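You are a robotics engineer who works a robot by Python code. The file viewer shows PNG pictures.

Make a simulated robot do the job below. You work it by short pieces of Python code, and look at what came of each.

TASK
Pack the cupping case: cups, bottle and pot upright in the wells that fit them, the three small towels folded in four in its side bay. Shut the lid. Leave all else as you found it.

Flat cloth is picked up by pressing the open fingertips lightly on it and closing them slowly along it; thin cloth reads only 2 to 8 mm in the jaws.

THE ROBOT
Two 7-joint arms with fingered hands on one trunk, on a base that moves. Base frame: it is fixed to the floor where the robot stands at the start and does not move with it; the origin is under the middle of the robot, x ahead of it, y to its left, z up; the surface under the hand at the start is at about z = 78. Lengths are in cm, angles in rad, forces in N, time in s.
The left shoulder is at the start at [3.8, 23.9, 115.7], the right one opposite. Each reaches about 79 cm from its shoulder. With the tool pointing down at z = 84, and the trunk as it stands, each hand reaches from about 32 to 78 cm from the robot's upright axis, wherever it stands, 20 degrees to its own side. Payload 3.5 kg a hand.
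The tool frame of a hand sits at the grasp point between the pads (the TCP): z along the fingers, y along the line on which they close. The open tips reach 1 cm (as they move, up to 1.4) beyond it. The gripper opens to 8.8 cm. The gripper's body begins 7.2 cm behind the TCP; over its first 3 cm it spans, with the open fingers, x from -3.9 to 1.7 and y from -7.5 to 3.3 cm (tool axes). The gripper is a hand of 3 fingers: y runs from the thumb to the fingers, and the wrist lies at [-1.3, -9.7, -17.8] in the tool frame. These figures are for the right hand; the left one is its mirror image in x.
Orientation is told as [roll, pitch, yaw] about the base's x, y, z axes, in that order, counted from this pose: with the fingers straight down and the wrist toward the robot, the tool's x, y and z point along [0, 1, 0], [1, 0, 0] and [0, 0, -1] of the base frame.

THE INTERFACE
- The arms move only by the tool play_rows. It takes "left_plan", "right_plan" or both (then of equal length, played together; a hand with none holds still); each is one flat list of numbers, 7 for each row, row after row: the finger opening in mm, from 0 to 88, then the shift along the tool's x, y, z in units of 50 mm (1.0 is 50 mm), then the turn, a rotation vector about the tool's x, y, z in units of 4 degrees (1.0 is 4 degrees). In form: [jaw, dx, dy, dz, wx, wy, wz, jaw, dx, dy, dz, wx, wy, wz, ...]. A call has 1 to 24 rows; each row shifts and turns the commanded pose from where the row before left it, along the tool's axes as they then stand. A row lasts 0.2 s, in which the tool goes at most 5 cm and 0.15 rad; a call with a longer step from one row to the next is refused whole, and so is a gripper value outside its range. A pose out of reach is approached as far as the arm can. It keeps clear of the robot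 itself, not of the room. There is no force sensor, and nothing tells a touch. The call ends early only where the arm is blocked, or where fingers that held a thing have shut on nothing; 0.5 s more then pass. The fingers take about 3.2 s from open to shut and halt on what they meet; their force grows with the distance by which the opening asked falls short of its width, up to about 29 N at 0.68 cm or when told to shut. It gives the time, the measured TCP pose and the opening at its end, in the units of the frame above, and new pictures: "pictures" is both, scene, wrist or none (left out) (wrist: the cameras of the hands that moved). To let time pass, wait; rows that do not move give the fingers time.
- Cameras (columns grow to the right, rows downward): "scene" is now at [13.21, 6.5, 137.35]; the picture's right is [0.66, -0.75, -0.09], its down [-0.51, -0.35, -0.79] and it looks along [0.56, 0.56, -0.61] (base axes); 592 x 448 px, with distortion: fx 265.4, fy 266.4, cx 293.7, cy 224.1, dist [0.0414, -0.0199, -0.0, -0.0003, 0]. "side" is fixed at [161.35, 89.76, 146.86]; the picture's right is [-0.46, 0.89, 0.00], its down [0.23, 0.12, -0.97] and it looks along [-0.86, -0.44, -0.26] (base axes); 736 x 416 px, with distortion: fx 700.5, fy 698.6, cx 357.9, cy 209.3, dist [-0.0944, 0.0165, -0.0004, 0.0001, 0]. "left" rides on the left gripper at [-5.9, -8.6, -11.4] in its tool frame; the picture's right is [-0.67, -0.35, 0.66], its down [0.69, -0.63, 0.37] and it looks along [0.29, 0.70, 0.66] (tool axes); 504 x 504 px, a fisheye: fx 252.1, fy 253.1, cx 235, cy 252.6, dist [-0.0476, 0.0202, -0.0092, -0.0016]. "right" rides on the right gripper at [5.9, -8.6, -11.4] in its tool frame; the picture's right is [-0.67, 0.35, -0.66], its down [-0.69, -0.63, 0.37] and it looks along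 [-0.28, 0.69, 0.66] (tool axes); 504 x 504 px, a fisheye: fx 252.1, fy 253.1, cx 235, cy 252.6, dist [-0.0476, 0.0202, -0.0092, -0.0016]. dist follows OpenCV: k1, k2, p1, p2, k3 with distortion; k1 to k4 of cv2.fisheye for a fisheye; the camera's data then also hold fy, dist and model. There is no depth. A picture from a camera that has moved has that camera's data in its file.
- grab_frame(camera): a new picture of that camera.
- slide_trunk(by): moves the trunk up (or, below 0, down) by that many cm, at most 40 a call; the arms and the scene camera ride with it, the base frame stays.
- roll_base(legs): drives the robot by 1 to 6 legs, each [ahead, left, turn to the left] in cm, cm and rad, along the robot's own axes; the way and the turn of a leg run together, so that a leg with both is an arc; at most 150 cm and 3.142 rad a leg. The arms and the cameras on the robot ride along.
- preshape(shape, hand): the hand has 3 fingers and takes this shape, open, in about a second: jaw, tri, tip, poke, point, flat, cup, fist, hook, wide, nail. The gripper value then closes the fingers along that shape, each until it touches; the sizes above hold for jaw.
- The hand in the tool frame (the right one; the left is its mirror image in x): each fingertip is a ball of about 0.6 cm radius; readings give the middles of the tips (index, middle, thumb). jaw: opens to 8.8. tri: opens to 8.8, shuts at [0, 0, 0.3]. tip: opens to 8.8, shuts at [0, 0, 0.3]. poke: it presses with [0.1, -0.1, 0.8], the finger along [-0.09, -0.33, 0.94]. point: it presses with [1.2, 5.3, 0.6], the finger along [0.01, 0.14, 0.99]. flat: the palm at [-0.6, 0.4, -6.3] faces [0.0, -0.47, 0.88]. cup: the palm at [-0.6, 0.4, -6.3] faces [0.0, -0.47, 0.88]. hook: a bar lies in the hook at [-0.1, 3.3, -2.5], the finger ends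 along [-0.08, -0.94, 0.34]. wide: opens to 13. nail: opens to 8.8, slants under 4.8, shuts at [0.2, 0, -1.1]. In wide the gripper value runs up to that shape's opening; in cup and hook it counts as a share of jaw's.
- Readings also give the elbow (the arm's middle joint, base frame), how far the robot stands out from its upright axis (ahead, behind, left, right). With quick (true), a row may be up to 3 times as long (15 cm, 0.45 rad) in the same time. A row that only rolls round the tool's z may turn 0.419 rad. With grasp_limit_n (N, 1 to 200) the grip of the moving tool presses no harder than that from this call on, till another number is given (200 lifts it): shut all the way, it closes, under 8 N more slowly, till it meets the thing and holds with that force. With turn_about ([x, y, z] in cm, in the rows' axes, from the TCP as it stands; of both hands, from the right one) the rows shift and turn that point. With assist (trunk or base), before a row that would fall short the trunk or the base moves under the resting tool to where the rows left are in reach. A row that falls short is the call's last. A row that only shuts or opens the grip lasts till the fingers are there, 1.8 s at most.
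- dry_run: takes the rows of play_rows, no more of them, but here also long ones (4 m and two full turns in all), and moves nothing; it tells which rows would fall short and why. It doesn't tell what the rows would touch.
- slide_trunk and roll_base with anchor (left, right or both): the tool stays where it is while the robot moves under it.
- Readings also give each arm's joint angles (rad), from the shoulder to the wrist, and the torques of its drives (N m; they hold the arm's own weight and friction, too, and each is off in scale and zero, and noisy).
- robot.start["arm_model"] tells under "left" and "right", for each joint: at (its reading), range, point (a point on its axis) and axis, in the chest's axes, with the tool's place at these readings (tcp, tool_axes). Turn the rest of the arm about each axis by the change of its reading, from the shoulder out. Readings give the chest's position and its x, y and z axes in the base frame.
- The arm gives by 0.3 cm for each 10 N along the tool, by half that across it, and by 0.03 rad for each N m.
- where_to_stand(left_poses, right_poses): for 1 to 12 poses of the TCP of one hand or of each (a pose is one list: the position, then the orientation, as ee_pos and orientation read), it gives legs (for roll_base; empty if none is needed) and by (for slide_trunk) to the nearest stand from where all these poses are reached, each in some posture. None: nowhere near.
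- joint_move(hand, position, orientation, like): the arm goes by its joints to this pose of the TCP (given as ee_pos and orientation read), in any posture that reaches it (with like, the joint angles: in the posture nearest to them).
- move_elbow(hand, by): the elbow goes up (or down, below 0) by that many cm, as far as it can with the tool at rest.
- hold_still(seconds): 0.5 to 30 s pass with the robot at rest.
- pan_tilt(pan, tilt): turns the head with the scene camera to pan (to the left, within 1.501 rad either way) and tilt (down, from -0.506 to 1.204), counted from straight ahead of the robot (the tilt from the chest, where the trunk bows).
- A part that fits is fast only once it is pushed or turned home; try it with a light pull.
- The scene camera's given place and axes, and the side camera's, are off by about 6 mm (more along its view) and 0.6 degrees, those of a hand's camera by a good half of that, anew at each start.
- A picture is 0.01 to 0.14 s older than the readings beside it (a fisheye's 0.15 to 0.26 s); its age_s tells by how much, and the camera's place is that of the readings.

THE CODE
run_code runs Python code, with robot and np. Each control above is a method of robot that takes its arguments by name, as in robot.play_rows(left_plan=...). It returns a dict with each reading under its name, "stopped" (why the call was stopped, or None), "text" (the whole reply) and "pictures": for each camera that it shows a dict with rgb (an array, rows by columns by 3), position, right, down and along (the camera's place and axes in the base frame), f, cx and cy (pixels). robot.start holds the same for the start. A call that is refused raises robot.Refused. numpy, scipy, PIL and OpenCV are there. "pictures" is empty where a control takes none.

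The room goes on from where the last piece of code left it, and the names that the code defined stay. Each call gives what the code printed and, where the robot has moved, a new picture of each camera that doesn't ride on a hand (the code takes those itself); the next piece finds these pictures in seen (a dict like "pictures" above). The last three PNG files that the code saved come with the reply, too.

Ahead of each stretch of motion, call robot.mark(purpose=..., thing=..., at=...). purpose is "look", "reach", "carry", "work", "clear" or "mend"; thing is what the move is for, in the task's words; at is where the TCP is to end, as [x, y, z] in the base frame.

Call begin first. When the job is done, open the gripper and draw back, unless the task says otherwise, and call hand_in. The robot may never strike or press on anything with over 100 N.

Request:
begin()

```text
The code runs in /workdir/runs/start0.
clock: 0.0
left_ee_pos: [29.16, 42.82, 121.49]
left_orientation: [-0.003, 0.002, 0.0]
left_opening: 8.78
left_shape: jaw
left_fingertips: [[-0.47, 4.89, 0.18], [0.88, 5.05, 0.25], [-0.01, -4.98, 0.07]]
left_joint angles: [-0.586, 1.562, 1.576, 2.084, 2.545, -2.112, 1.18]
left_joint torques: [1.09, 6.66, 4.57, -2.81, -0.05, 0.28, 0.01]
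left_elbow: [0.8, 53.8, 119.8]
right_ee_pos: [43.98, 7.41, 115.87]
right_orientation: [-0.002, 0.002, 0.0]
right_opening: 8.78
right_shape: jaw
right_fingertips: [[0.51, 4.84, 0.23], [-0.85, 4.98, 0.28], [-0.01, -5.0, 0.11]]
right_joint angles: [2.3, 0.585, -1.468, 1.717, -2.131, 1.747, -2.04]
right_joint torques: [7.4, 4.93, 6.66, -4.23, -0.29, 0.0, 0.05]
right_elbow: [31.2, -22.6, 136.0]
trunk travel left (down, up): [-23.4, 22.1]
robot x, y, heading: [0.08, 0.01, 0.001]
stands out: [50.0, 23.0, 61.0, 30.0]
chest position: [1.15, 0.21, 115.69]
chest axes: [[0.9913, -0.0002, -0.1317], [0.0, 1.0, -0.0019], [0.1317, 0.0018, 0.9913]]
head pan, tilt: [0.723, 0.557]
at 0 s; pictures: scene, side
```

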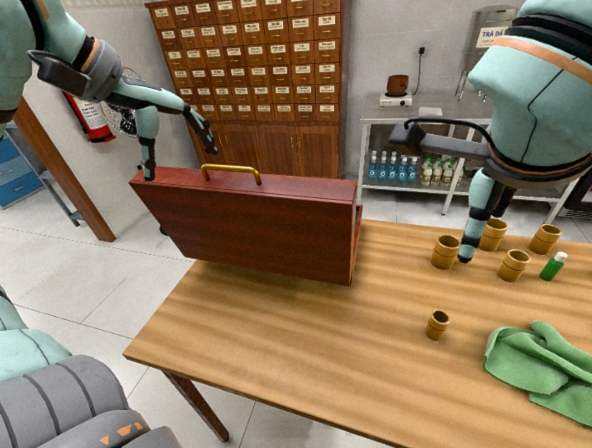

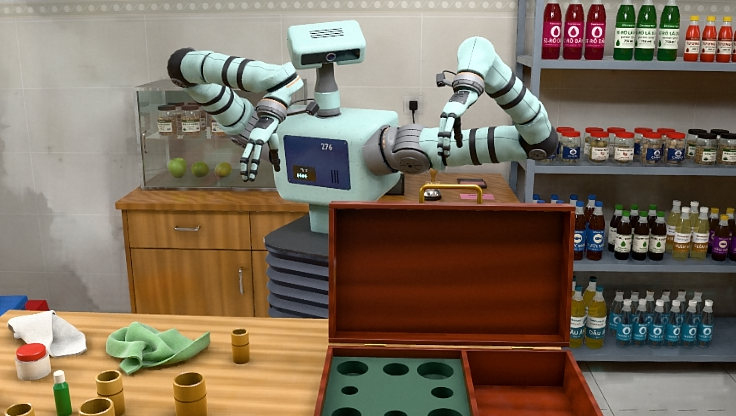

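```python
import numpy as np, cv2, json
from PIL import Image
print(robot.start.keys())
for k,v in robot.start.items():
    if k not in ('pictures','text'): print(k, v)
for k,p in robot.start['pictures'].items():
    print(k, {a:b for a,b in p.items() if a!='rgb'})
def save(img,name,scale=2,crop=None):
    a=img
    if crop: a=a[crop[1]:crop[3],crop[0]:crop[2]]
    a=cv2.resize(a,None,fx=scale,fy=scale,interpolation=cv2.INTER_CUBIC)
    Image.fromarray(a).save(name)
save(robot.start['pictures']['scene']['rgb'],'a.png',2.5)
save(robot.start['pictures']['side']['rgb'],'b.png',2)
```

```text
dict_keys(['stopped', 'text', 'clock', 'left_ee_pos', 'left_orientation', 'left_opening', 'left_shape', 'left_fingertips', 'left_joint angles', 'left_joint torques', 'left_elbow', 'right_ee_pos', 'right_orientation', 'right_opening', 'right_shape', 'right_fingertips', 'right_joint angles', 'right_joint torques', 'right_elbow', 'trunk travel left (down, up)', 'robot x, y, heading', 'stands out', 'chest position', 'chest axes', 'head pan, tilt', 'pictures', 'arm_model'])
stopped None
clock 0.0
left_ee_pos [29.16, 42.82, 121.49]
left_orientation [-0.003, 0.002, 0.0]
left_opening 8.78
left_shape jaw
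left_fingertips [[-0.47, 4.89, 0.18], [0.88, 5.05, 0.25], [-0.01, -4.98, 0.07]]
left_joint angles [-0.586, 1.562, 1.576, 2.084, 2.545, -2.112, 1.18]
left_joint torques [1.09, 6.66, 4.57, -2.81, -0.05, 0.28, 0.01]
left_elbow [0.8, 53.8, 119.8]
right_ee_pos [43.98, 7.41, 115.87]
right_orientation [-0.002, 0.002, 0.0]
right_opening 8.78
right_shape jaw
right_fingertips [[0.51, 4.84, 0.23], [-0.85, 4.98, 0.28], [-0.01, -5.0, 0.11]]
right_joint angles [2.3, 0.585, -1.468, 1.717, -2.131, 1.747, -2.04]
right_joint torques [7.4, 4.93, 6.66, -4.23, -0.29, 0.0, 0.05]
right_elbow [31.2, -22.6, 136.0]
trunk travel left (down, up) [-23.4, 22.1]
robot x, y, heading [0.08, 0.01, 0.001]
stands out [50.0, 23.0, 61.0, 30.0]
chest position [1.15, 0.21, 115.69]
chest axes [[0.9913, -0.0002, -0.1317], [0.0, 1.0, -0.0019], [0.1317, 0.0018, 0.9913]]
head pan, tilt [0.723, 0.557]
arm_model {'left': {'at': [-0.58678, 1.56155, 1.57533, 2.08375, 2.54539, -2.11202, 1.17914], 'range': [[-1.15192, 2.96706], [-0.40143, 2.56563], [-2.56563, 2.56563], [0.03491, 2.51327], [-2.86234, 2.86234], [-2.86234, 2.86234], [-3.00197, 3.00197]], 'point': [[3.75, 17.09, 0.13], [2.65, 23.73, 0.46], [1.12, 32.62, 0.83], [-0.93, 53.54, 4.14], [4.31, 52.1, 12.05], [14.76, 43.63, 26.08], [18.62, 43.63, 22.17]], 'axis': [[0.0008, -0.9548, -0.2973], [0.8337, 0.1648, -0.527], [0.1689, -0.9848, -0.0408], [0.8361, 0.165, -0.5232], [-0.5376, 0.4361, -0.7216], [-0.921, -0.3303, -0.2065], [-0.7025, -0.0005, 0.7117]], 'slides': [False, False, False, False, False, False, False], 'tcp': [26.72, 42.37, 9.74], 'tool_axes': [[0.0001, 1.0, 0.0008], [0.9912, -0.0002, 0.1327], [0.1327, 0.0008, -0.9912]]}, 'right': {'at': [2.30104, 0.58521, -1.46852, 1.71671, -2.1314, 1.7462, -2.04081], 'range': [[-1.15192, 2.96706], [-0.40143, 2.56563],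 [-2.56563, 2.56563], [0.03491, 2.51327], [-2.86234, 2.86234], [-2.86234, 2.86234], [-3.00197, 3.00197]], 'point': [[3.76, -17.52, 0.06], [5.24, -23.28, 3.23], [11.69, -24.01, 9.52], [27.13, -22.85, 24.1], [29.55, -13.6, 24.89], [30.23, 5.66, 22.37], [34.09, 5.67, 18.45]], 'axis': [[-0.0003, -0.9559, 0.2938], [0.6685, -0.2187, -0.7108], [0.7136, -0.0807, 0.6959], [-0.6864, 0.1183, 0.7175], [0.0349, 0.9909, -0.1299], [-0.1992, 0.3942, -0.8972], [0.7019, 0.0022, -0.7123]], 'slides': [False, False, False, False, False, False, False], 'tcp': [42.18, 6.98, 6.02], 'tool_axes': [[-0.0008, 1.0, 0.0024], [0.9913, 0.0004, 0.1318], [0.1318, 0.0025, -0.9913]]}}
scene {'position': array([ 13.21,   6.5 , 137.35]), 'right': array([ 0.6552, -0.7506, -0.0857]), 'down': array([-0.5054, -0.3511, -0.7882]), 'along': array([ 0.5616,  0.5597, -0.6094]), 'f': 265.4, 'cx': 293.7, 'cy': 224.1, 'fy': 266.4, 'dist': array([ 0.0414, -0.0199, -0.    , -0.0003,  0.    ]), 'model': 'radial', 'age_s': 0.034}
right {'position': array([ 35.47,  13.34, 127.28]), 'right': array([ 0.3506, -0.6684,  0.656 ]), 'down': array([-0.629 , -0.6871, -0.3638]), 'along': array([ 0.6938, -0.2851, -0.6613]), 'f': 252.1, 'cx': 235.0, 'cy': 252.6, 'fy': 253.1, 'dist': array([-0.0476,  0.0202, -0.0092, -0.0016]), 'model': 'fisheye', 'age_s': 0.212}
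left {'position': array([ 20.66,  36.94, 132.91]), 'right': array([-0.3484, -0.6725, -0.653 ]), 'down': array([-0.6304,  0.6837, -0.3677]), 'along': array([ 0.6937,  0.2836, -0.6622]), 'f': 252.1, 'cx': 235.0, 'cy': 252.6, 'fy': 253.1, 'dist': array([-0.0476,  0.0202, -0.0092, -0.0016]), 'model': 'fisheye', 'age_s': 0.22}
side {'position': array([161.35,  89.76, 146.86]), 'right': array([-0.4573,  0.8893,  0.    ]), 'down': array([ 0.2305,  0.1185, -0.9658]), 'along': array([-0.8589, -0.4417, -0.2592]), 'f': 700.5, 'cx': 357.9, 'cy': 209.3, 'fy': 698.6, 'dist': array([-0.0944,  0.0165, -0.0004,  0.0001,  0.    ]), 'model': 'radial', 'age_s': 0.084}
at 0 s; pictures: a.png, b.png
```

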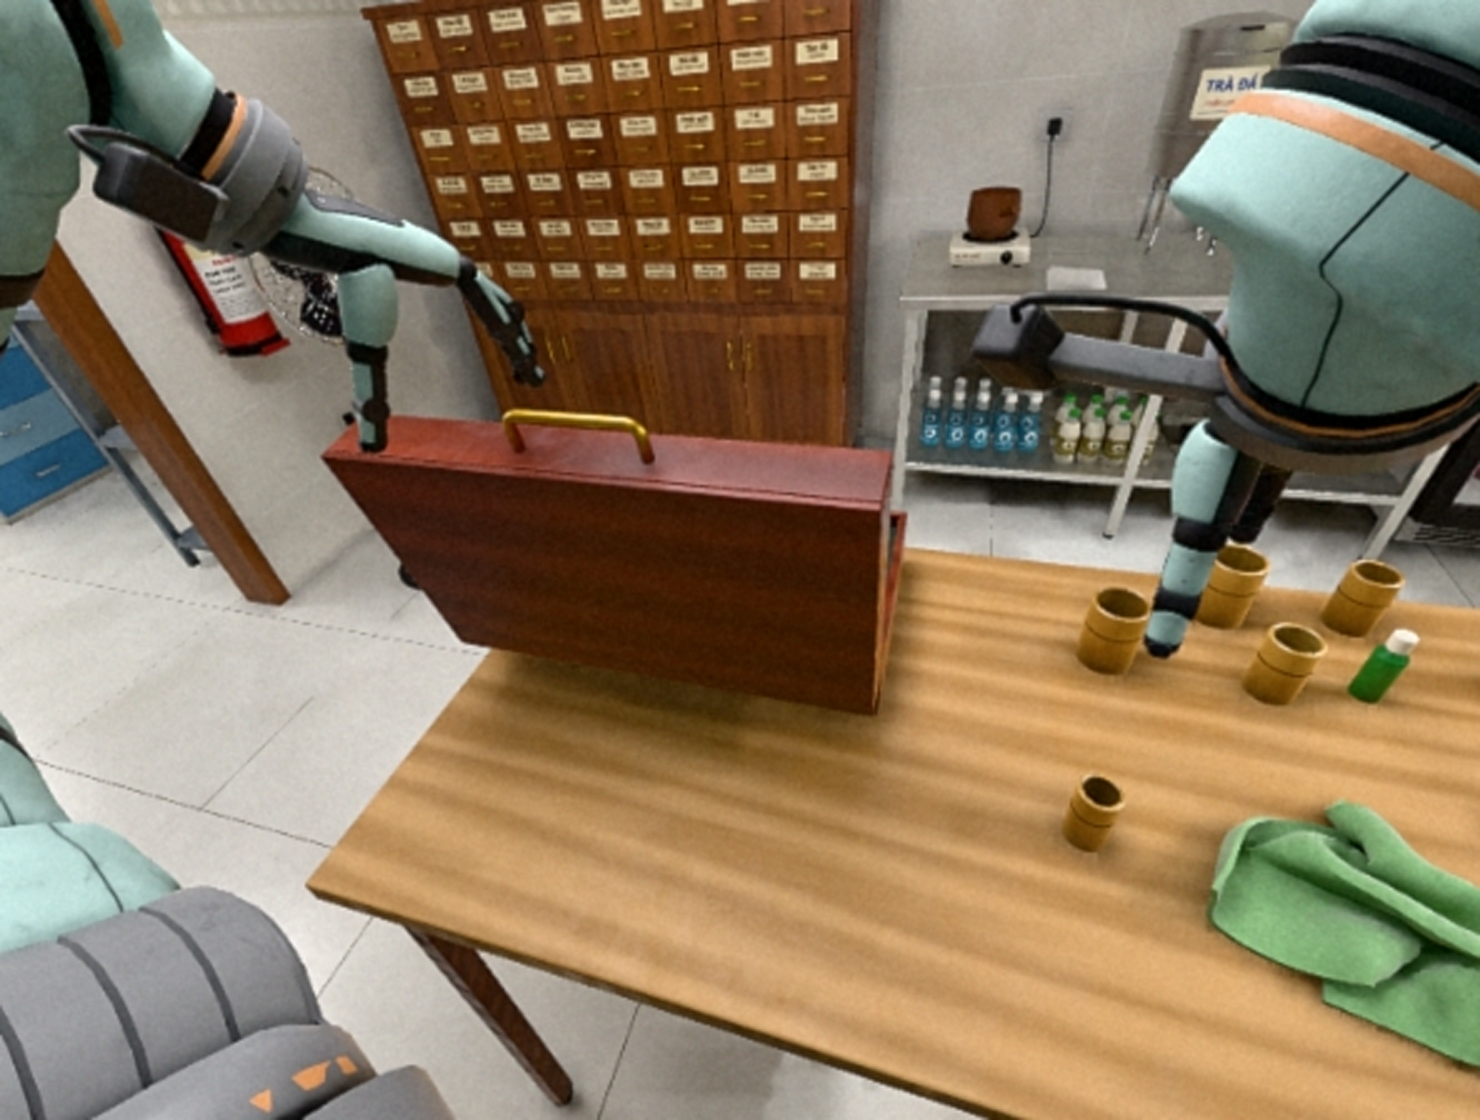

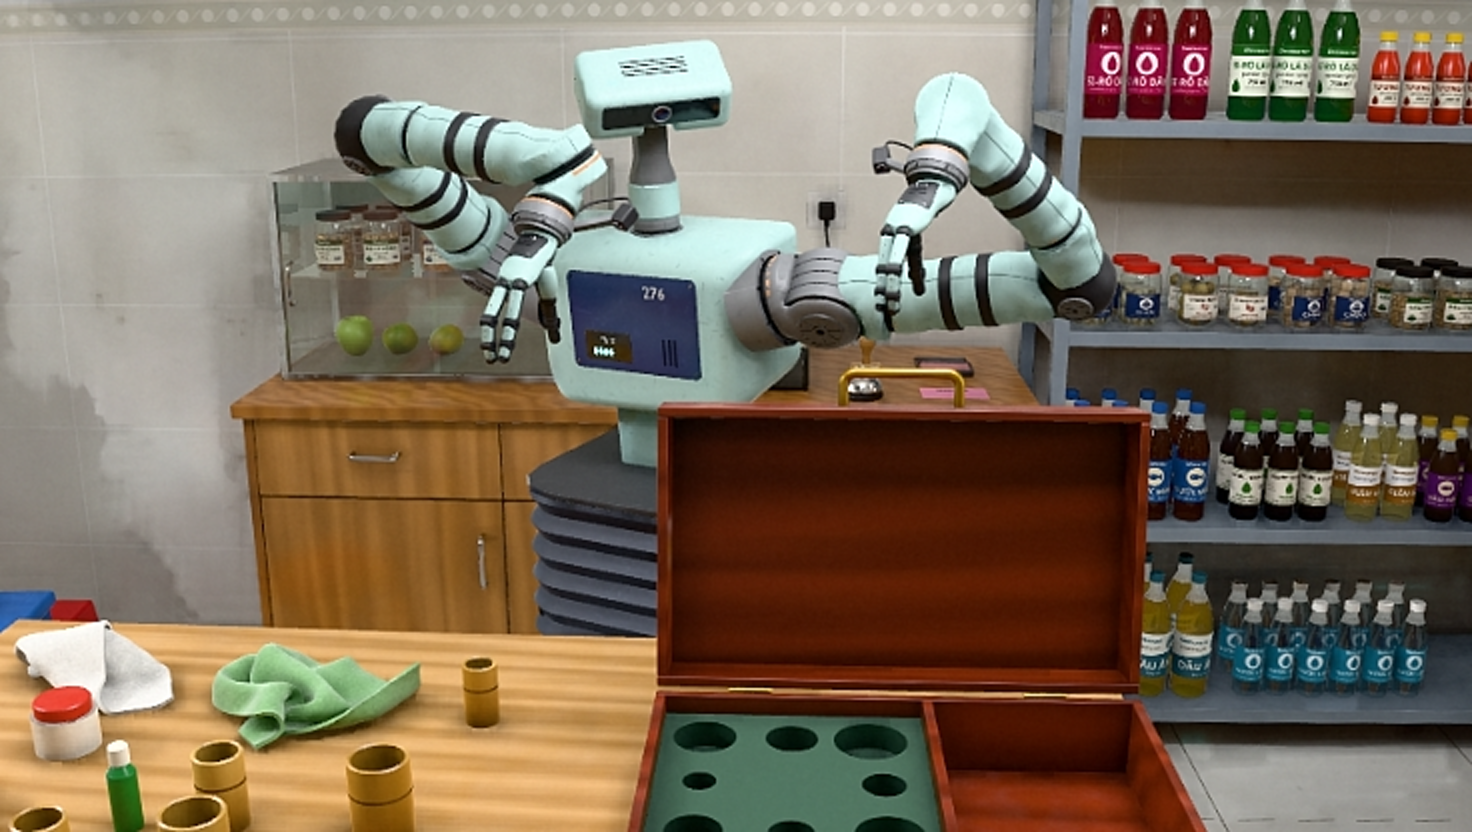

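```python
save(robot.start['pictures']['left']['rgb'],'a.png',2)
save(robot.start['pictures']['right']['rgb'],'b.png',2)
print(robot.start['text'])
print([m for m in dir(robot) if not m.startswith('_')])
```

```text
clock: 0.0
left_ee_pos: [29.16, 42.82, 121.49]
left_orientation: [-0.003, 0.002, 0.0]
left_opening: 8.78
left_shape: jaw
left_fingertips: [[-0.47, 4.89, 0.18], [0.88, 5.05, 0.25], [-0.01, -4.98, 0.07]]
left_joint angles: [-0.586, 1.562, 1.576, 2.084, 2.545, -2.112, 1.18]
left_joint torques: [1.09, 6.66, 4.57, -2.81, -0.05, 0.28, 0.01]
left_elbow: [0.8, 53.8, 119.8]
right_ee_pos: [43.98, 7.41, 115.87]
right_orientation: [-0.002, 0.002, 0.0]
right_opening: 8.78
right_shape: jaw
right_fingertips: [[0.51, 4.84, 0.23], [-0.85, 4.98, 0.28], [-0.01, -5.0, 0.11]]
right_joint angles: [2.3, 0.585, -1.468, 1.717, -2.131, 1.747, -2.04]
right_joint torques: [7.4, 4.93, 6.66, -4.23, -0.29, 0.0, 0.05]
right_elbow: [31.2, -22.6, 136.0]
trunk travel left (down, up): [-23.4, 22.1]
robot x, y, heading: [0.08, 0.01, 0.001]
stands out: [50.0, 23.0, 61.0, 30.0]
chest position: [1.15, 0.21, 115.69]
chest axes: [[0.9913, -0.0002, -0.1317], [0.0, 1.0, -0.0019], [0.1317, 0.0018, 0.9913]]
head pan, tilt: [0.723, 0.557]
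['Refused', 'start']
at 0 s; pictures: a.png, b.png
```

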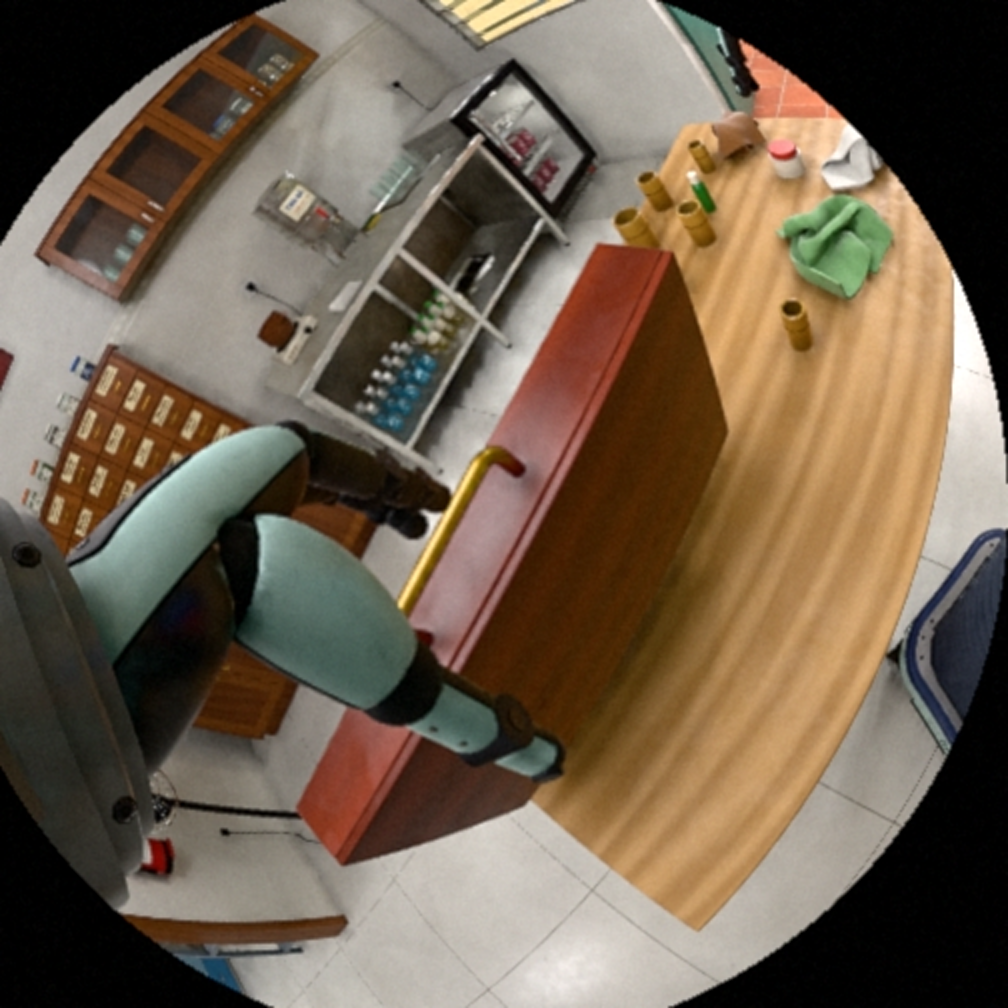

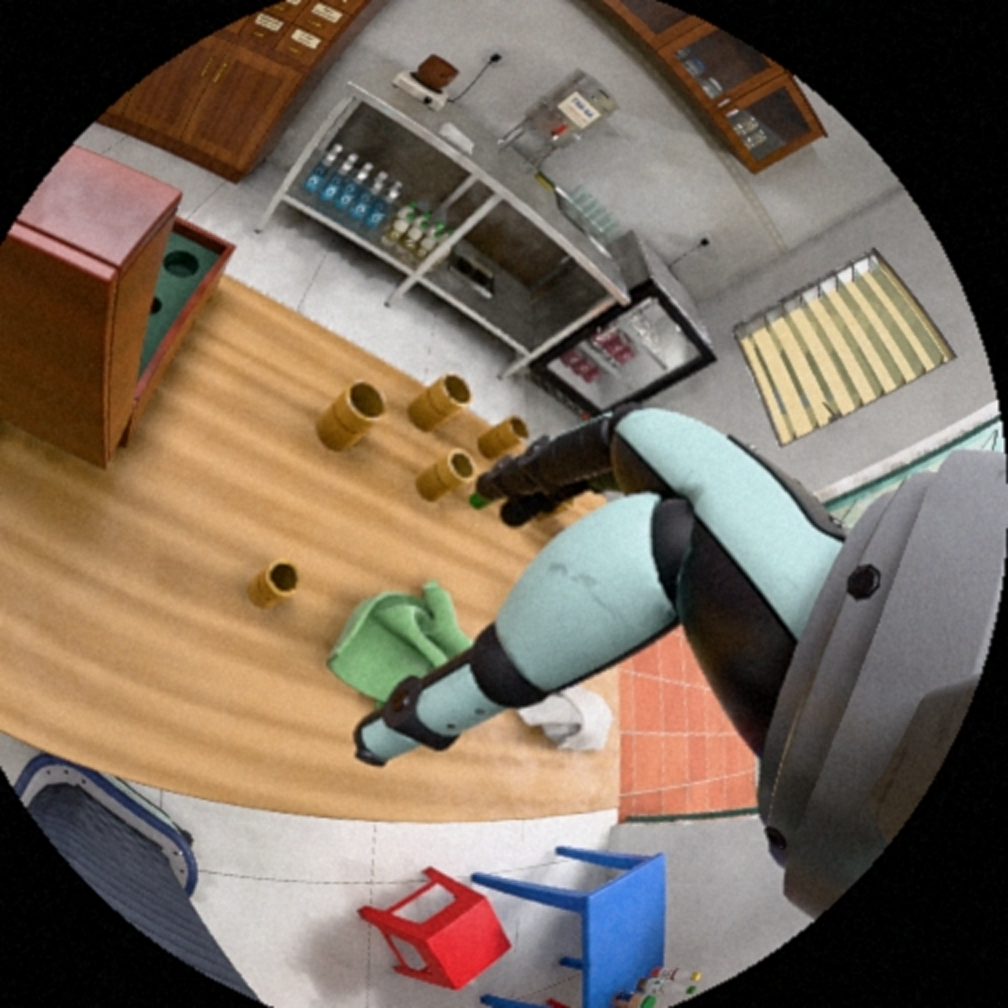

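```python
from scipy.spatial.transform import Rotation as Rot
def K(p): return np.array([[p['f'],0,p['cx']],[0,p['fy'],p['cy']],[0,0,1.]])
def ray(p,uv):
    uv=np.array(uv,float).reshape(-1,1,2)
    if p['model']=='fisheye':
        x=(uv[:,0,0]-p['cx'])/p['f']; y=(uv[:,0,1]-p['cy'])/p['fy']
        td=np.hypot(x,y); th=td.copy(); k=p['dist']
        for _ in range(30):
            t2=th*th
            f=th*(1+k[0]*t2+k[1]*t2**2+k[2]*t2**3+k[3]*t2**4)-td
            df=1+3*k[0]*t2+5*k[1]*t2**2+7*k[2]*t2**3+9*k[3]*t2**4
            th=th-f/df
        s=np.sin(th)/np.maximum(td,1e-9)
        d=np.stack([x*s,y*s,np.cos(th)],1)
    else:
        n=cv2.undistortPointsIter(uv,K(p),np.array(p['dist'],float),None,None,(cv2.TERM_CRITERIA_COUNT|cv2.TERM_CRITERIA_EPS,50,1e-9)).reshape(-1,2)
        d=np.c_[n,np.ones(len(n))]
    R=np.stack([p['right'],p['down'],p['along']],1)
    d=d@R.T
    return d/np.linalg.norm(d,axis=1,keepdims=True)
def bp(p,uv,z):
    d=ray(p,uv); o=np.array(p['position'])
    t=(np.array(z)-o[2])/d[:,2]
    r=o+d*t[:,None]
    return r[0] if len(r)==1 else r
def proj(p,X):
    X=np.array(X,float).reshape(-1,3)
    R=np.stack([p['right'],p['down'],p['along']],1)
    c=(X-p['position'])@R
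    if p['model']=='fisheye':
        r=np.hypot(c[:,0],c[:,1]); th=np.arctan2(r,c[:,2]); k=p['dist']; t2=th*th
        td=th*(1+k[0]*t2+k[1]*t2**2+k[2]*t2**3+k[3]*t2**4)
        s=td/np.maximum(r,1e-9)
        return np.c_[p['f']*c[:,0]*s+p['cx'],p['fy']*c[:,1]*s+p['cy']]
    x=c[:,0]/c[:,2]; y=c[:,1]/c[:,2]; k1,k2,p1,p2,k3=p['dist']; r2=x*x+y*y
    f=1+k1*r2+k2*r2**2+k3*r2**3
    xd=x*f+2*p1*x*y+p2*(r2+2*x*x); yd=y*f+p1*(r2+2*y*y)+2*p2*x*y
    return np.c_[p['f']*xd+p['cx'],p['fy']*yd+p['cy']]
def tri(obs):
    A=np.zeros((3,3)); b=np.zeros(3); L=[]
    for p,uv in obs:
        d=ray(p,uv)[0]; o=np.array(p['position']); M=np.eye(3)-np.outer(d,d); A+=M; b+=M@o; L.append((M,o))
    X=np.linalg.solve(A,b)
    return X,[round(float(np.linalg.norm(M@(X-o))),2) for M,o in L]
np.set_printoptions(precision=2,suppress=True,linewidth=160)
S0=robot.start['pictures']
def u(x,y,s): return ((x+.5)/s-.5,(y+.5)/s-.5)
sc,sd,lf,rt=S0['scene'],S0['side'],S0['left'],S0['right']
print('small cup top',tri([(sc,u(1101,791,2.5)),(sd,u(479,663,2)),(rt,u(284,577,2)),(lf,u(792,308,2))]))
print('big cup top',tri([(sc,u(1121,603,2.5)),(sd,u(378,757,2)),(rt,u(366,400,2))]))
print('lid corner top R back',tri([(sc,u(884,506,2.5)),(rt,u(116,268,2)),(lf,u(671,254,2))]))
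print('lid corner top R front',tri([(sc,u(891,452,2.5)),(rt,u(181,194,2)),(lf,u(598,245,2)),(sd,u(659,410,2))]))
print('lid corner top L front',tri([(lf,u(298,810,2)),(sd,u(1148,414,2))]))
print('lid corner top L back',tri([(lf,u(345,862,2)),(sc,u(324,456,2.5))]))
print('table corner',tri([(sc,u(307,884,2.5)),(lf,u(699,928,2))]))
print('case front R corner',tri([(sc,u(906,513,2.5)),(rt,u(235,245,2))]))
for n,q in [('corner',(307,884)),('near edge',(1000,1119)),('left edge',(490,652)),('far1',(906,549)),('far2',(1479,608))]:
    print(n,bp(sc,u(*q,2.5),78))
for q in [(618,808),(617,665),(597,490),(220,275),(0,733)]: print(q,bp(rt,u(*q,2),78))
for q in [(688,124),(699,928),(835,120)]: print(q,bp(lf,u(*q,2),78))
for q in [(20,620),(655,638)]: print(q,bp(sd,u(*q,2),78))
```

```text
small cup top (array([55.17,  8.03, 85.3 ]), [0.24, 0.31, 0.18, 0.37])
big cup top (array([77.77, 13.8 , 86.92]), [0.25, 0.19, 0.17])
lid corner top R back (array([ 45.9 ,  24.85, 112.4 ]), [0.32, 0.15, 0.45])
lid corner top R front (array([ 50.7 ,  27.02, 113.49]), [0.38, 0.27, 0.31, 0.24])
lid corner top L front (array([ 31.55,  68.28, 113.7 ]), [0.04, 0.04])
lid corner top L back (array([ 26.11,  63.48, 114.26]), [0.15, 0.15])
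table corner (array([ 7.55, 60.2 , 79.66]), [0.17, 0.17])
case front R corner (array([79.48, 40.14, 87.51]), [0.29, 0.29])
corner [ 7.22 61.85 78.  ]
near edge [31.76  5.46 78.  ]
left edge [35.09 74.73 78.  ]
far1 [84.28 42.37 78.  ]
far2 [110.83 -16.19  78.  ]
(618, 808) [ 61.35 -59.17  78.  ]
(617, 665) [ 85.69 -48.47  78.  ]
(597, 490) [117.83 -31.24  78.  ]
(220, 275) [83.28 42.14 78.  ]
(0, 733) [25.46 20.26 78.  ]
(688, 124) [116.06 -35.    78.  ]
(699, 928) [ 7.31 60.86 78.  ]
(835, 120) [ 80.96 -49.72  78.  ]
(20, 620) [ 59.96 -60.67  78.  ]
(655, 638) [26.85 12.32 78.  ]
at 0 s; pictures: none, as the robot has not moved
```

```python
robot.mark(purpose="look",thing="way round the table to the front of the case",at=[29.2,42.8,121.5])
r=robot.pan_tilt(pan=1.45,tilt=0.5)
pL=r['pictures']['scene']; save(pL['rgb'],'a.png',2.5)
print({a:b for a,b in pL.items() if a!='rgb'})
th=np.radians(23.7); N=np.array([np.cos(th),np.sin(th),0]); T=np.array([-np.sin(th),np.cos(th),0])
def nt(X): X=np.array(X); return np.stack([X@N,X@T,X[...,2]],-1)
for n,q in [('door post',(285,602)),('steel leg',(1110,538)),('steel leg',(1380,560)),('fan',(410,575)),('blue cab',(110,470)),('leg',(195,565))]:
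    X=bp(sc,u(*q,2.5),0); print(n,X,nt(X))
for n,q in [('cab corner',(238,182)),('steel',(259,232)),('steel',(388,305)),('steel',(502,378)),('fridge',(580,415)),('red stool',(430,868)),('blue',(475,877)),('blue',(557,850))]:
    X=bp(rt,u(*q,2),0); print(n,X,nt(X))
for n,q in [('cab corner',(275,735)),('cab',(195,725)),('post',(345,918)),('post',(345,935))]:
    X=bp(lf,u(*q,2),0); print(n,X,nt(X))
for n,q in [('shelf',(1150,725)),('shelf',(1470,725))]:
    X=bp(sd,u(*q,2),5); print(n,X,nt(X))
```

```text
{'position': array([  7.38,   9.8 , 138.67]), 'right': array([ 0.98, -0.12, -0.13]), 'down': array([-0.17, -0.48, -0.86]), 'along': array([ 0.04,  0.87, -0.49]), 'f': 265.4, 'cx': 293.7, 'cy': 224.1, 'fy': 266.4, 'dist': array([ 0.04, -0.02, -0.  , -0.  ,  0.  ]), 'model': 'radial', 'age_s': 0.028}
door post [ 34.55 244.56   0.  ] [129.94 210.04   0.  ]
steel leg [219.17  39.59   0.  ] [216.6  -51.84   0.  ]
steel leg [249.45 -24.34   0.  ] [ 218.62 -122.55    0.  ]
fan [ 68.   222.02   0.  ] [151.5  175.97   0.  ]
blue cab [ 21.35 426.23   0.  ] [190.87 381.7    0.  ]
leg [ 22.1  297.79   0.  ] [139.94 263.79   0.  ]
cab corner [206.54 132.97   0.  ] [242.56  38.74   0.  ]
steel [191.81  99.7    0.  ] [215.7  14.2   0. ]
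steel [219.86  39.1    0.  ] [217.03 -52.57   0.  ]
steel [248.61 -23.03   0.  ] [ 218.38 -121.02    0.  ]
fridge [288.39 -74.28  -0.  ] [ 234.21 -183.94   -0.  ]
red stool [ 46.59 -87.52   0.  ] [  7.48 -98.87   0.  ]
blue [  49.78 -106.26    0.  ] [   2.87 -117.31    0.  ]
blue [  71.98 -141.35    0.  ] [   9.09 -158.36    0.  ]
cab corner [143.49 260.78   0.  ] [236.2  181.11   0.  ]
cab [208.74 388.21   0.  ] [347.17 271.57   0.  ]
post [ 34.74 239.95   0.  ] [128.26 205.75   0.  ]
post [ 26.39 244.8    0.  ] [122.57 213.55   0.  ]
shelf [-123.55   48.94    5.  ] [-93.46  94.48   5.  ]
shelf [-153.64  113.3     5.  ] [-95.14 165.5    5.  ]
at 1 s; pictures: scene, side, a.png
```

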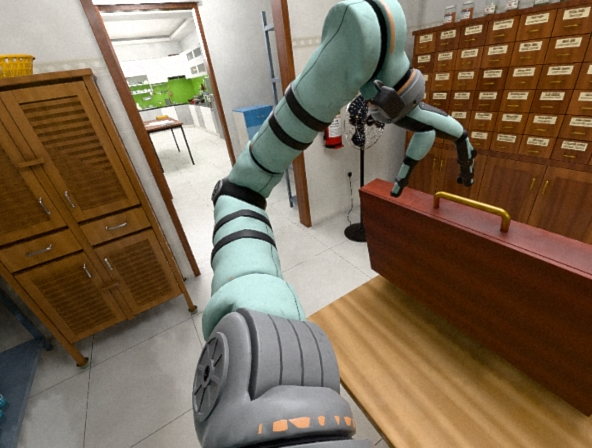

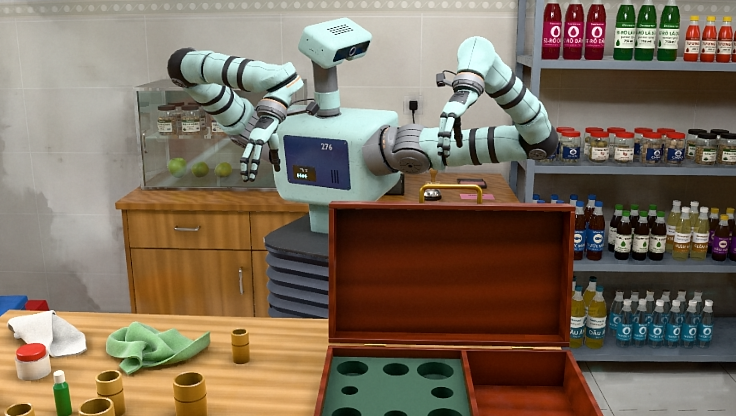

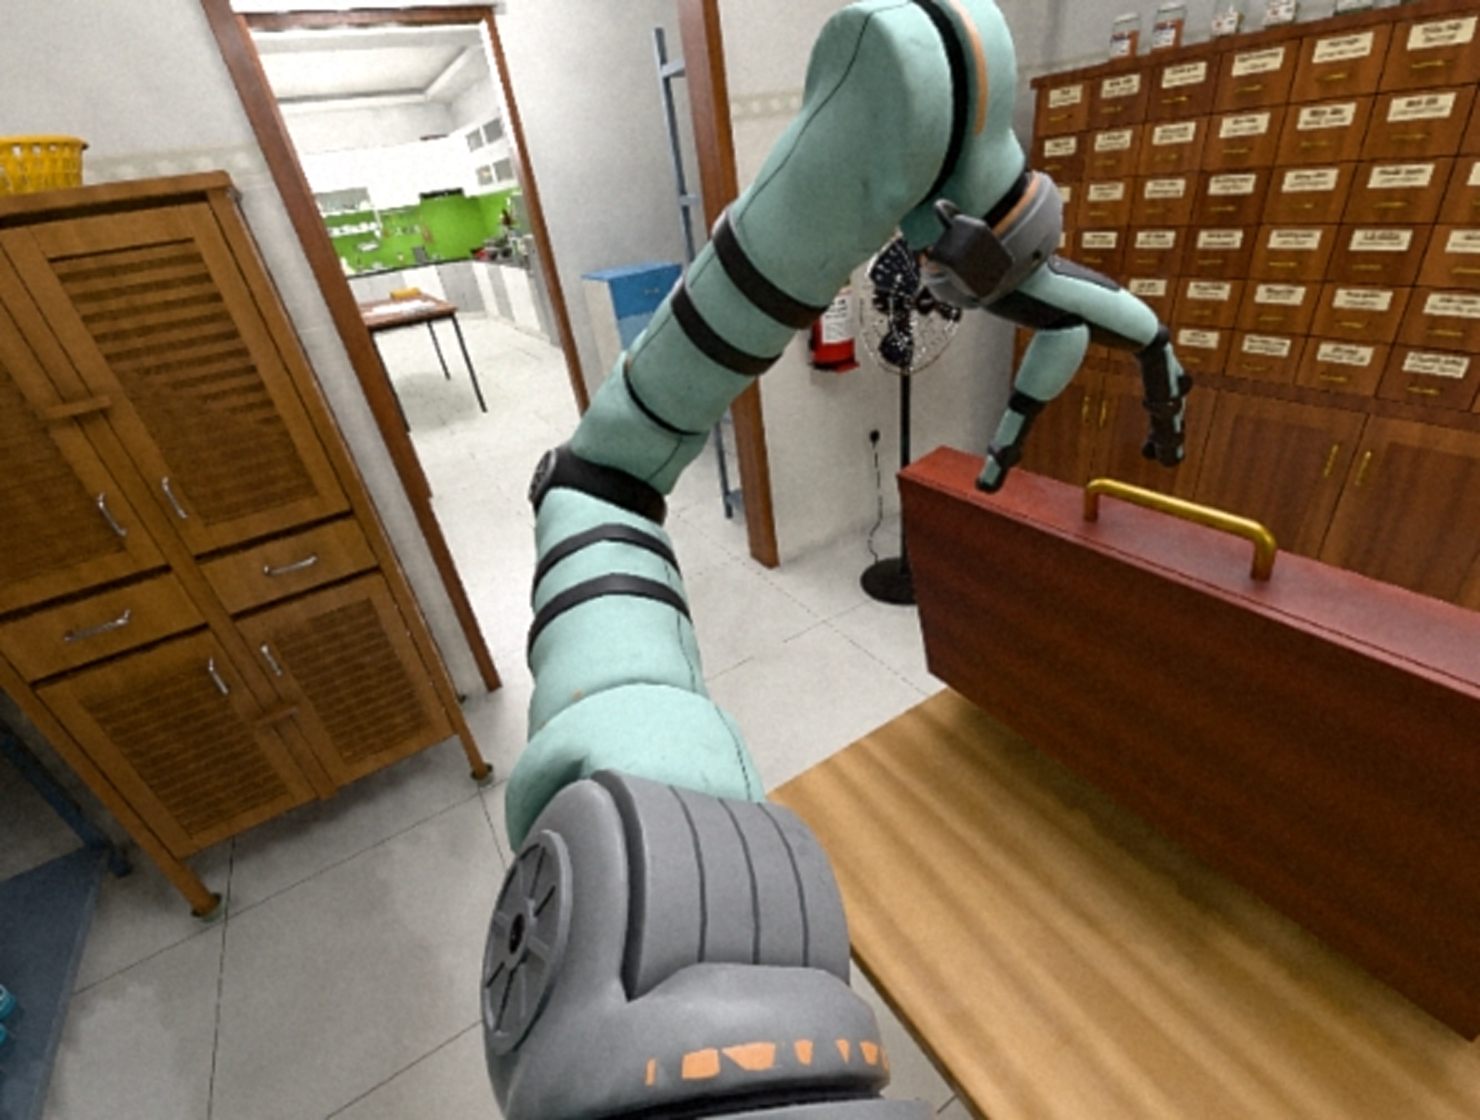

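```python
for n,q in [('foot1',(207,912)),('foot2',(482,777)),('post',(497,688)),('post2',(770,566)),('fan',(862,582)),('fan front',(895,603)),('shelf leg',(120,875))]:
    X=bp(pL,u(*q,2.5),0); print(n,X,nt(X))
def leg(a,b):
    # a,b: (n,t,heading deg in table axes) -> constant-twist leg
    h=np.radians(a[2]); dth=np.radians(b[2]-a[2]); d=np.array(b[:2])-np.array(a[:2])
    dl=np.array([[np.cos(h),np.sin(h)],[-np.sin(h),np.cos(h)]])@d
    if abs(dth)<1e-6: return [float(dl[0]),float(dl[1]),0.0]
    V=np.array([[np.sin(dth),-(1-np.cos(dth))],[1-np.cos(dth),np.sin(dth)]])/dth
    v=np.linalg.solve(V,dl); return [float(v[0]),float(v[1]),float(dth)]
def sim(a,L,k=12):
    out=[];p=np.array(a[:2],float);h=np.radians(a[2])
    for l in L:
        for i in range(k):
            hm=h+l[2]/k/2
            p=p+np.array([[np.cos(hm),-np.sin(hm)],[np.sin(hm),np.cos(hm)]])@np.array(l[:2])/k; h+=l[2]/k
            out.append((p[0],p[1],h))
    return np.array(out)
W=[(0,0,-23.7),(-14,62,-35),(62,117,-90),(146,62,-155),(131,-3,-180)]
L=[leg(W[i],W[i+1]) for i in range(len(W)-1)]; print(np.array(L))
P=sim(W[0],L)
def drect(p,n0,n1,t0,t1): return np.hypot(max(n0-p[0],0,p[0]-n1),max(t0-p[1],0,p[1]-t1))
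for p in P[::2]:
    R=np.array([[np.cos(p[2]),-np.sin(p[2])],[np.sin(p[2]),np.cos(p[2])]])
    lh=p[:2]+R@[29,43]; rh=p[:2]+R@[44,7]; le=p[:2]+R@[1,61]
    print(p[:2],round(np.degrees(p[2])),'table',round(drect(p,31,94.5,-79,54)),'hands-lid',round(drect(lh,50,59,4,51)),round(drect(rh,50,59,4,51)),'elbow',le)
```

```text
foot1 [-128.17  129.16    0.  ] [-65.45 169.79   0.  ]
foot2 [-67.23 156.98   0.  ] [  1.54 170.77   0.  ]
post [-70.85 197.64   0.  ] [ 14.57 209.45   0.  ]
post2 [ 32.54 246.58   0.  ] [128.9 212.7   0. ]
fan [ 64.49 222.51   0.  ] [148.49 177.83   0.  ]
fan front [ 71.57 205.1    0.  ] [147.98 159.03   0.  ]
shelf leg [-160.37  146.51    0.  ] [-87.95 198.62   0.  ]
[[-42.66  47.26  -0.2 ]
 [-14.23  96.47  -0.96]
 [  1.32 105.99  -1.13]
 [ 28.94  60.69  -0.44]]
[-1.63  5.05] -25 table 33 hands-lid 7 14 elbow [24.71 60.08]
[-4.64 15.22] -27 table 36 hands-lid 9 12 elbow [23.49 69.35]
[-7.32 25.49] -28 table 38 hands-lid 11 15 elbow [22.58 78.67]
[-9.66 35.84] -30 table 41 hands-lid 15 18 elbow [21.98 88.01]
[-11.65  46.26] -32 table 43 hands-lid 22 21 elbow [21.68 97.36]
[-13.3   56.74] -34 table 44 hands-lid 29 23 elbow [ 21.69 106.72]
[-10.07  69.11] -40 table 44 hands-lid 34 22 elbow [ 29.57 115.49]
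[-0.58 82.29] -49 table 42 hands-lid 38 17 elbow [ 45.94 121.76]
[10.89 93.79] -58 table 45 hands-lid 41 13 elbow [ 63.11 125.34]
[ 24.05 103.31] -67 table 50 hands-lid 45 15 elbow [ 80.62 126.14]
[ 38.55 110.61] -76 table 57 hands-lid 50 19 elbow [ 98.04 124.14]
[ 54.03 115.51] -85 table 62 hands-lid 56 22 elbow [114.92 119.39]
[ 70.84 116.49] -95 table 62 hands-lid 61 26 elbow [131.47 109.73]
[ 88.13 112.96] -106 table 59 hands-lid 66 29 elbow [146.41  94.93]
[104.44 106.24] -117 table 53 hands-lid 71 34 elbow [158.3   77.57]
[119.21  96.57] -128 table 49 hands-lid 76 39 elbow [166.72  58.29]
[131.89  84.3 ] -139 table 48 hands-lid 79 44 elbow [171.36  37.78]
[142.04  69.87] -150 table 50 hands-lid 80 49 elbow [172.06  16.76]
[145.9   56.39] -157 table 51 hands-lid 77 49 elbow [168.73  -0.18]
[144.99  45.23] -161 table 50 hands-lid 73 47 elbow [163.65 -12.86]
[143.27  34.15] -165 table 49 hands-lid 70 43 elbow [157.66 -25.13]
[140.75  23.24] -170 table 46 hands-lid 67 40 elbow [150.8  -36.94]
[137.45  12.53] -174 table 43 hands-lid 66 36 elbow [143.09 -48.22]
[133.37   2.09] -178 table 39 hands-lid 66 32 elbow [134.59 -58.9 ]
at 1 s; pictures: none, as the robot has not moved
```

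```python
W=[(0,0,-23.7),(-19,62,-33),(60,120,-88),(146,62,-155),(133,-5,-180)]
L=[leg(W[i],W[i+1]) for i in range(len(W)-1)]
robot.mark(purpose="reach",thing="front of the cupping case",at=[85,27,116])
r=robot.pan_tilt(pan=0.0,tilt=0.72)
pF=r['pictures']['scene']; save(pF['rgb'],'a.png',2.5)
r=robot.roll_base(legs=L)
print(r['text'])
p1=r['pictures']['scene']; save(p1['rgb'],'b.png',2.5)
```

```text
clock: 21.4
left_ee_pos: [116.09, 0.02, 121.5]
left_orientation: [-0.005, 0.002, -2.716]
left_opening: 8.78
left_shape: jaw
left_fingertips: [[-0.47, 4.89, 0.18], [0.88, 5.05, 0.25], [-0.01, -4.98, 0.07]]
left_joint angles: [-0.588, 1.562, 1.578, 2.082, 2.548, -2.114, 1.182]
left_joint torques: [0.69, 7.1, 4.91, -2.65, -0.05, 0.23, 0.07]
left_elbow: [146.39, 1.8, 119.8]
right_ee_pos: [87.94, 26.14, 115.86]
right_orientation: [-0.004, 0.003, -2.716]
right_opening: 8.78
right_shape: jaw
right_fingertips: [[0.51, 4.84, 0.23], [-0.85, 4.98, 0.28], [-0.01, -5.0, 0.11]]
right_joint angles: [2.302, 0.585, -1.47, 1.716, -2.131, 1.747, -2.042]
right_joint torques: [7.7, 5.07, 7.28, -3.87, -0.3, 0.05, 0.07]
right_elbow: [87.2, 58.8, 136.1]
trunk travel left (down, up): [-23.4, 22.1]
robot x, y, heading: [125.24, 50.87, -2.718]
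stands out: [50.0, 26.0, 61.0, 30.0]
chest position: [123.97, 50.38, 115.69]
chest axes: [[-0.9028, -0.4093, -0.1319], [0.4132, -0.9106, -0.0022], [-0.1192, -0.0565, 0.9913]]
head pan, tilt: [0.0, 0.721]
cut short: leg 2, 3
at 21 s; pictures: scene, side, a.png, b.png
```

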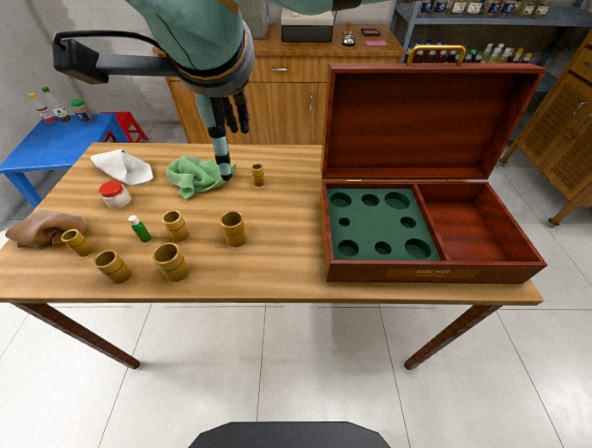

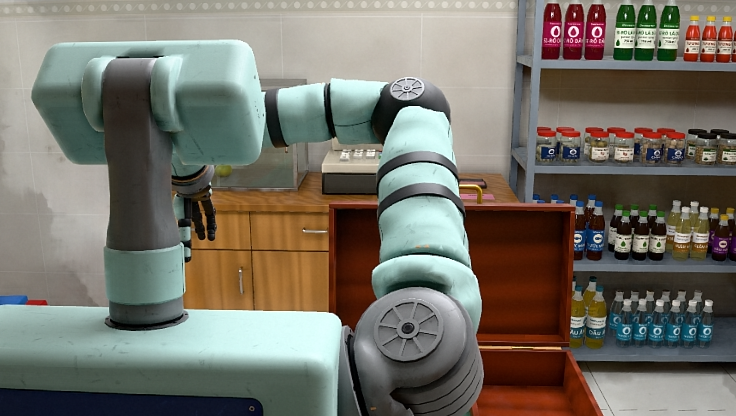

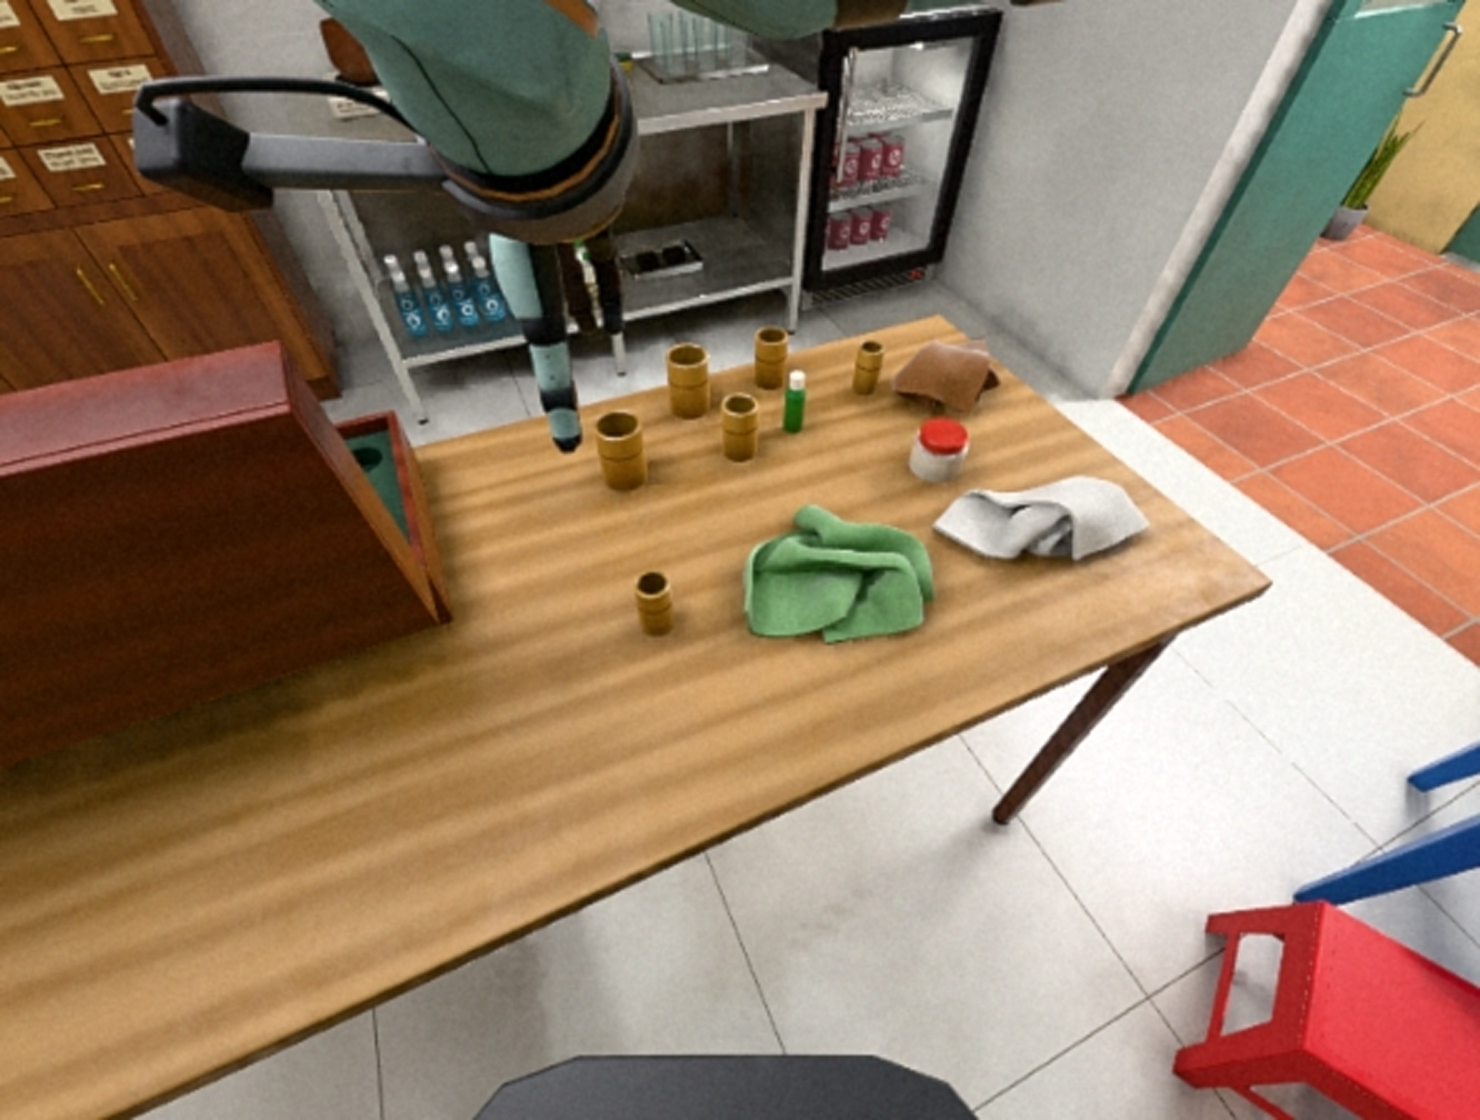

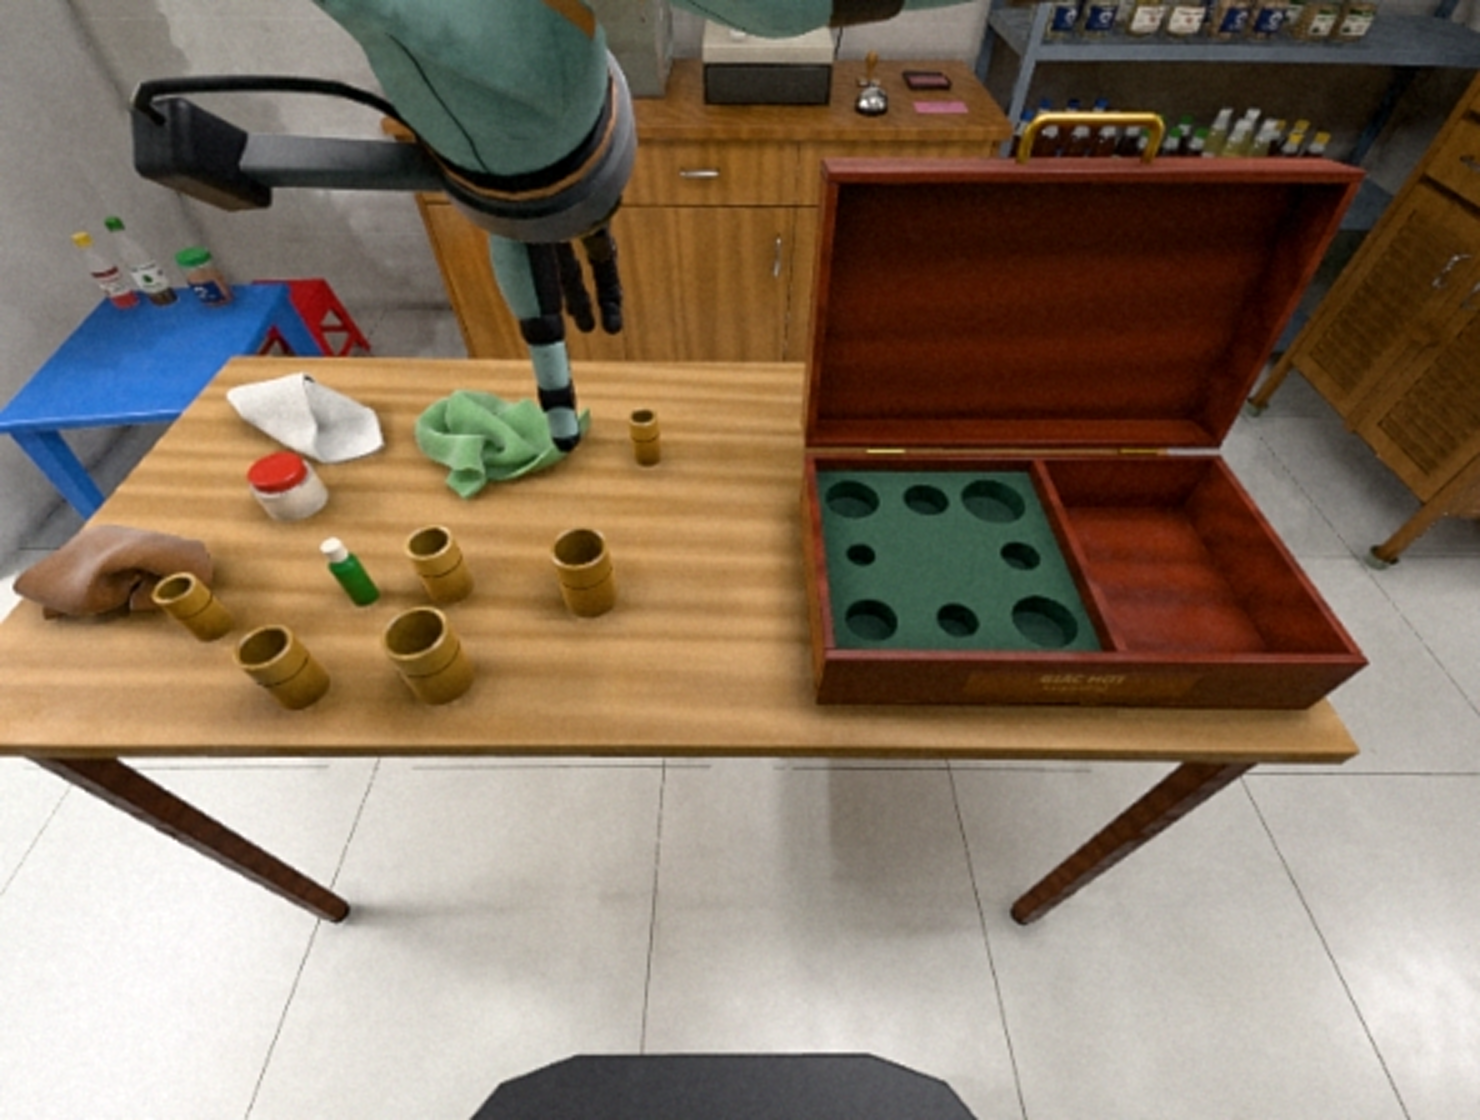

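```python
print(r['stopped'])
last=r
g=robot.grab_frame(camera='right'); print(g.keys()); pr1=g['pictures']['right']
g=robot.grab_frame(camera='left'); pl1=g['pictures']['left']
save(pr1['rgb'],'a.png',2.5); save(pl1['rgb'],'b.png',2.5)
def avg(cam,n=4):
    ps=[robot.grab_frame(camera=cam)['pictures'][cam] for _ in range(n)]
    p=dict(ps[0]); p['rgb']=np.mean([q['rgb'].astype(float) for q in ps],0).round().astype(np.uint8)
    print('diff',np.abs(ps[0]['rgb'].astype(int)-ps[1]['rgb']).mean())
    return p
p1=avg('scene')
save(p1['rgb'],'c.png',6,(310,170,560,300))
```

```text
None
dict_keys(['stopped', 'text', 'taken', 'pictures'])
diff 2.3829809161840414
at 21 s; pictures: a.png, b.png, c.png
```

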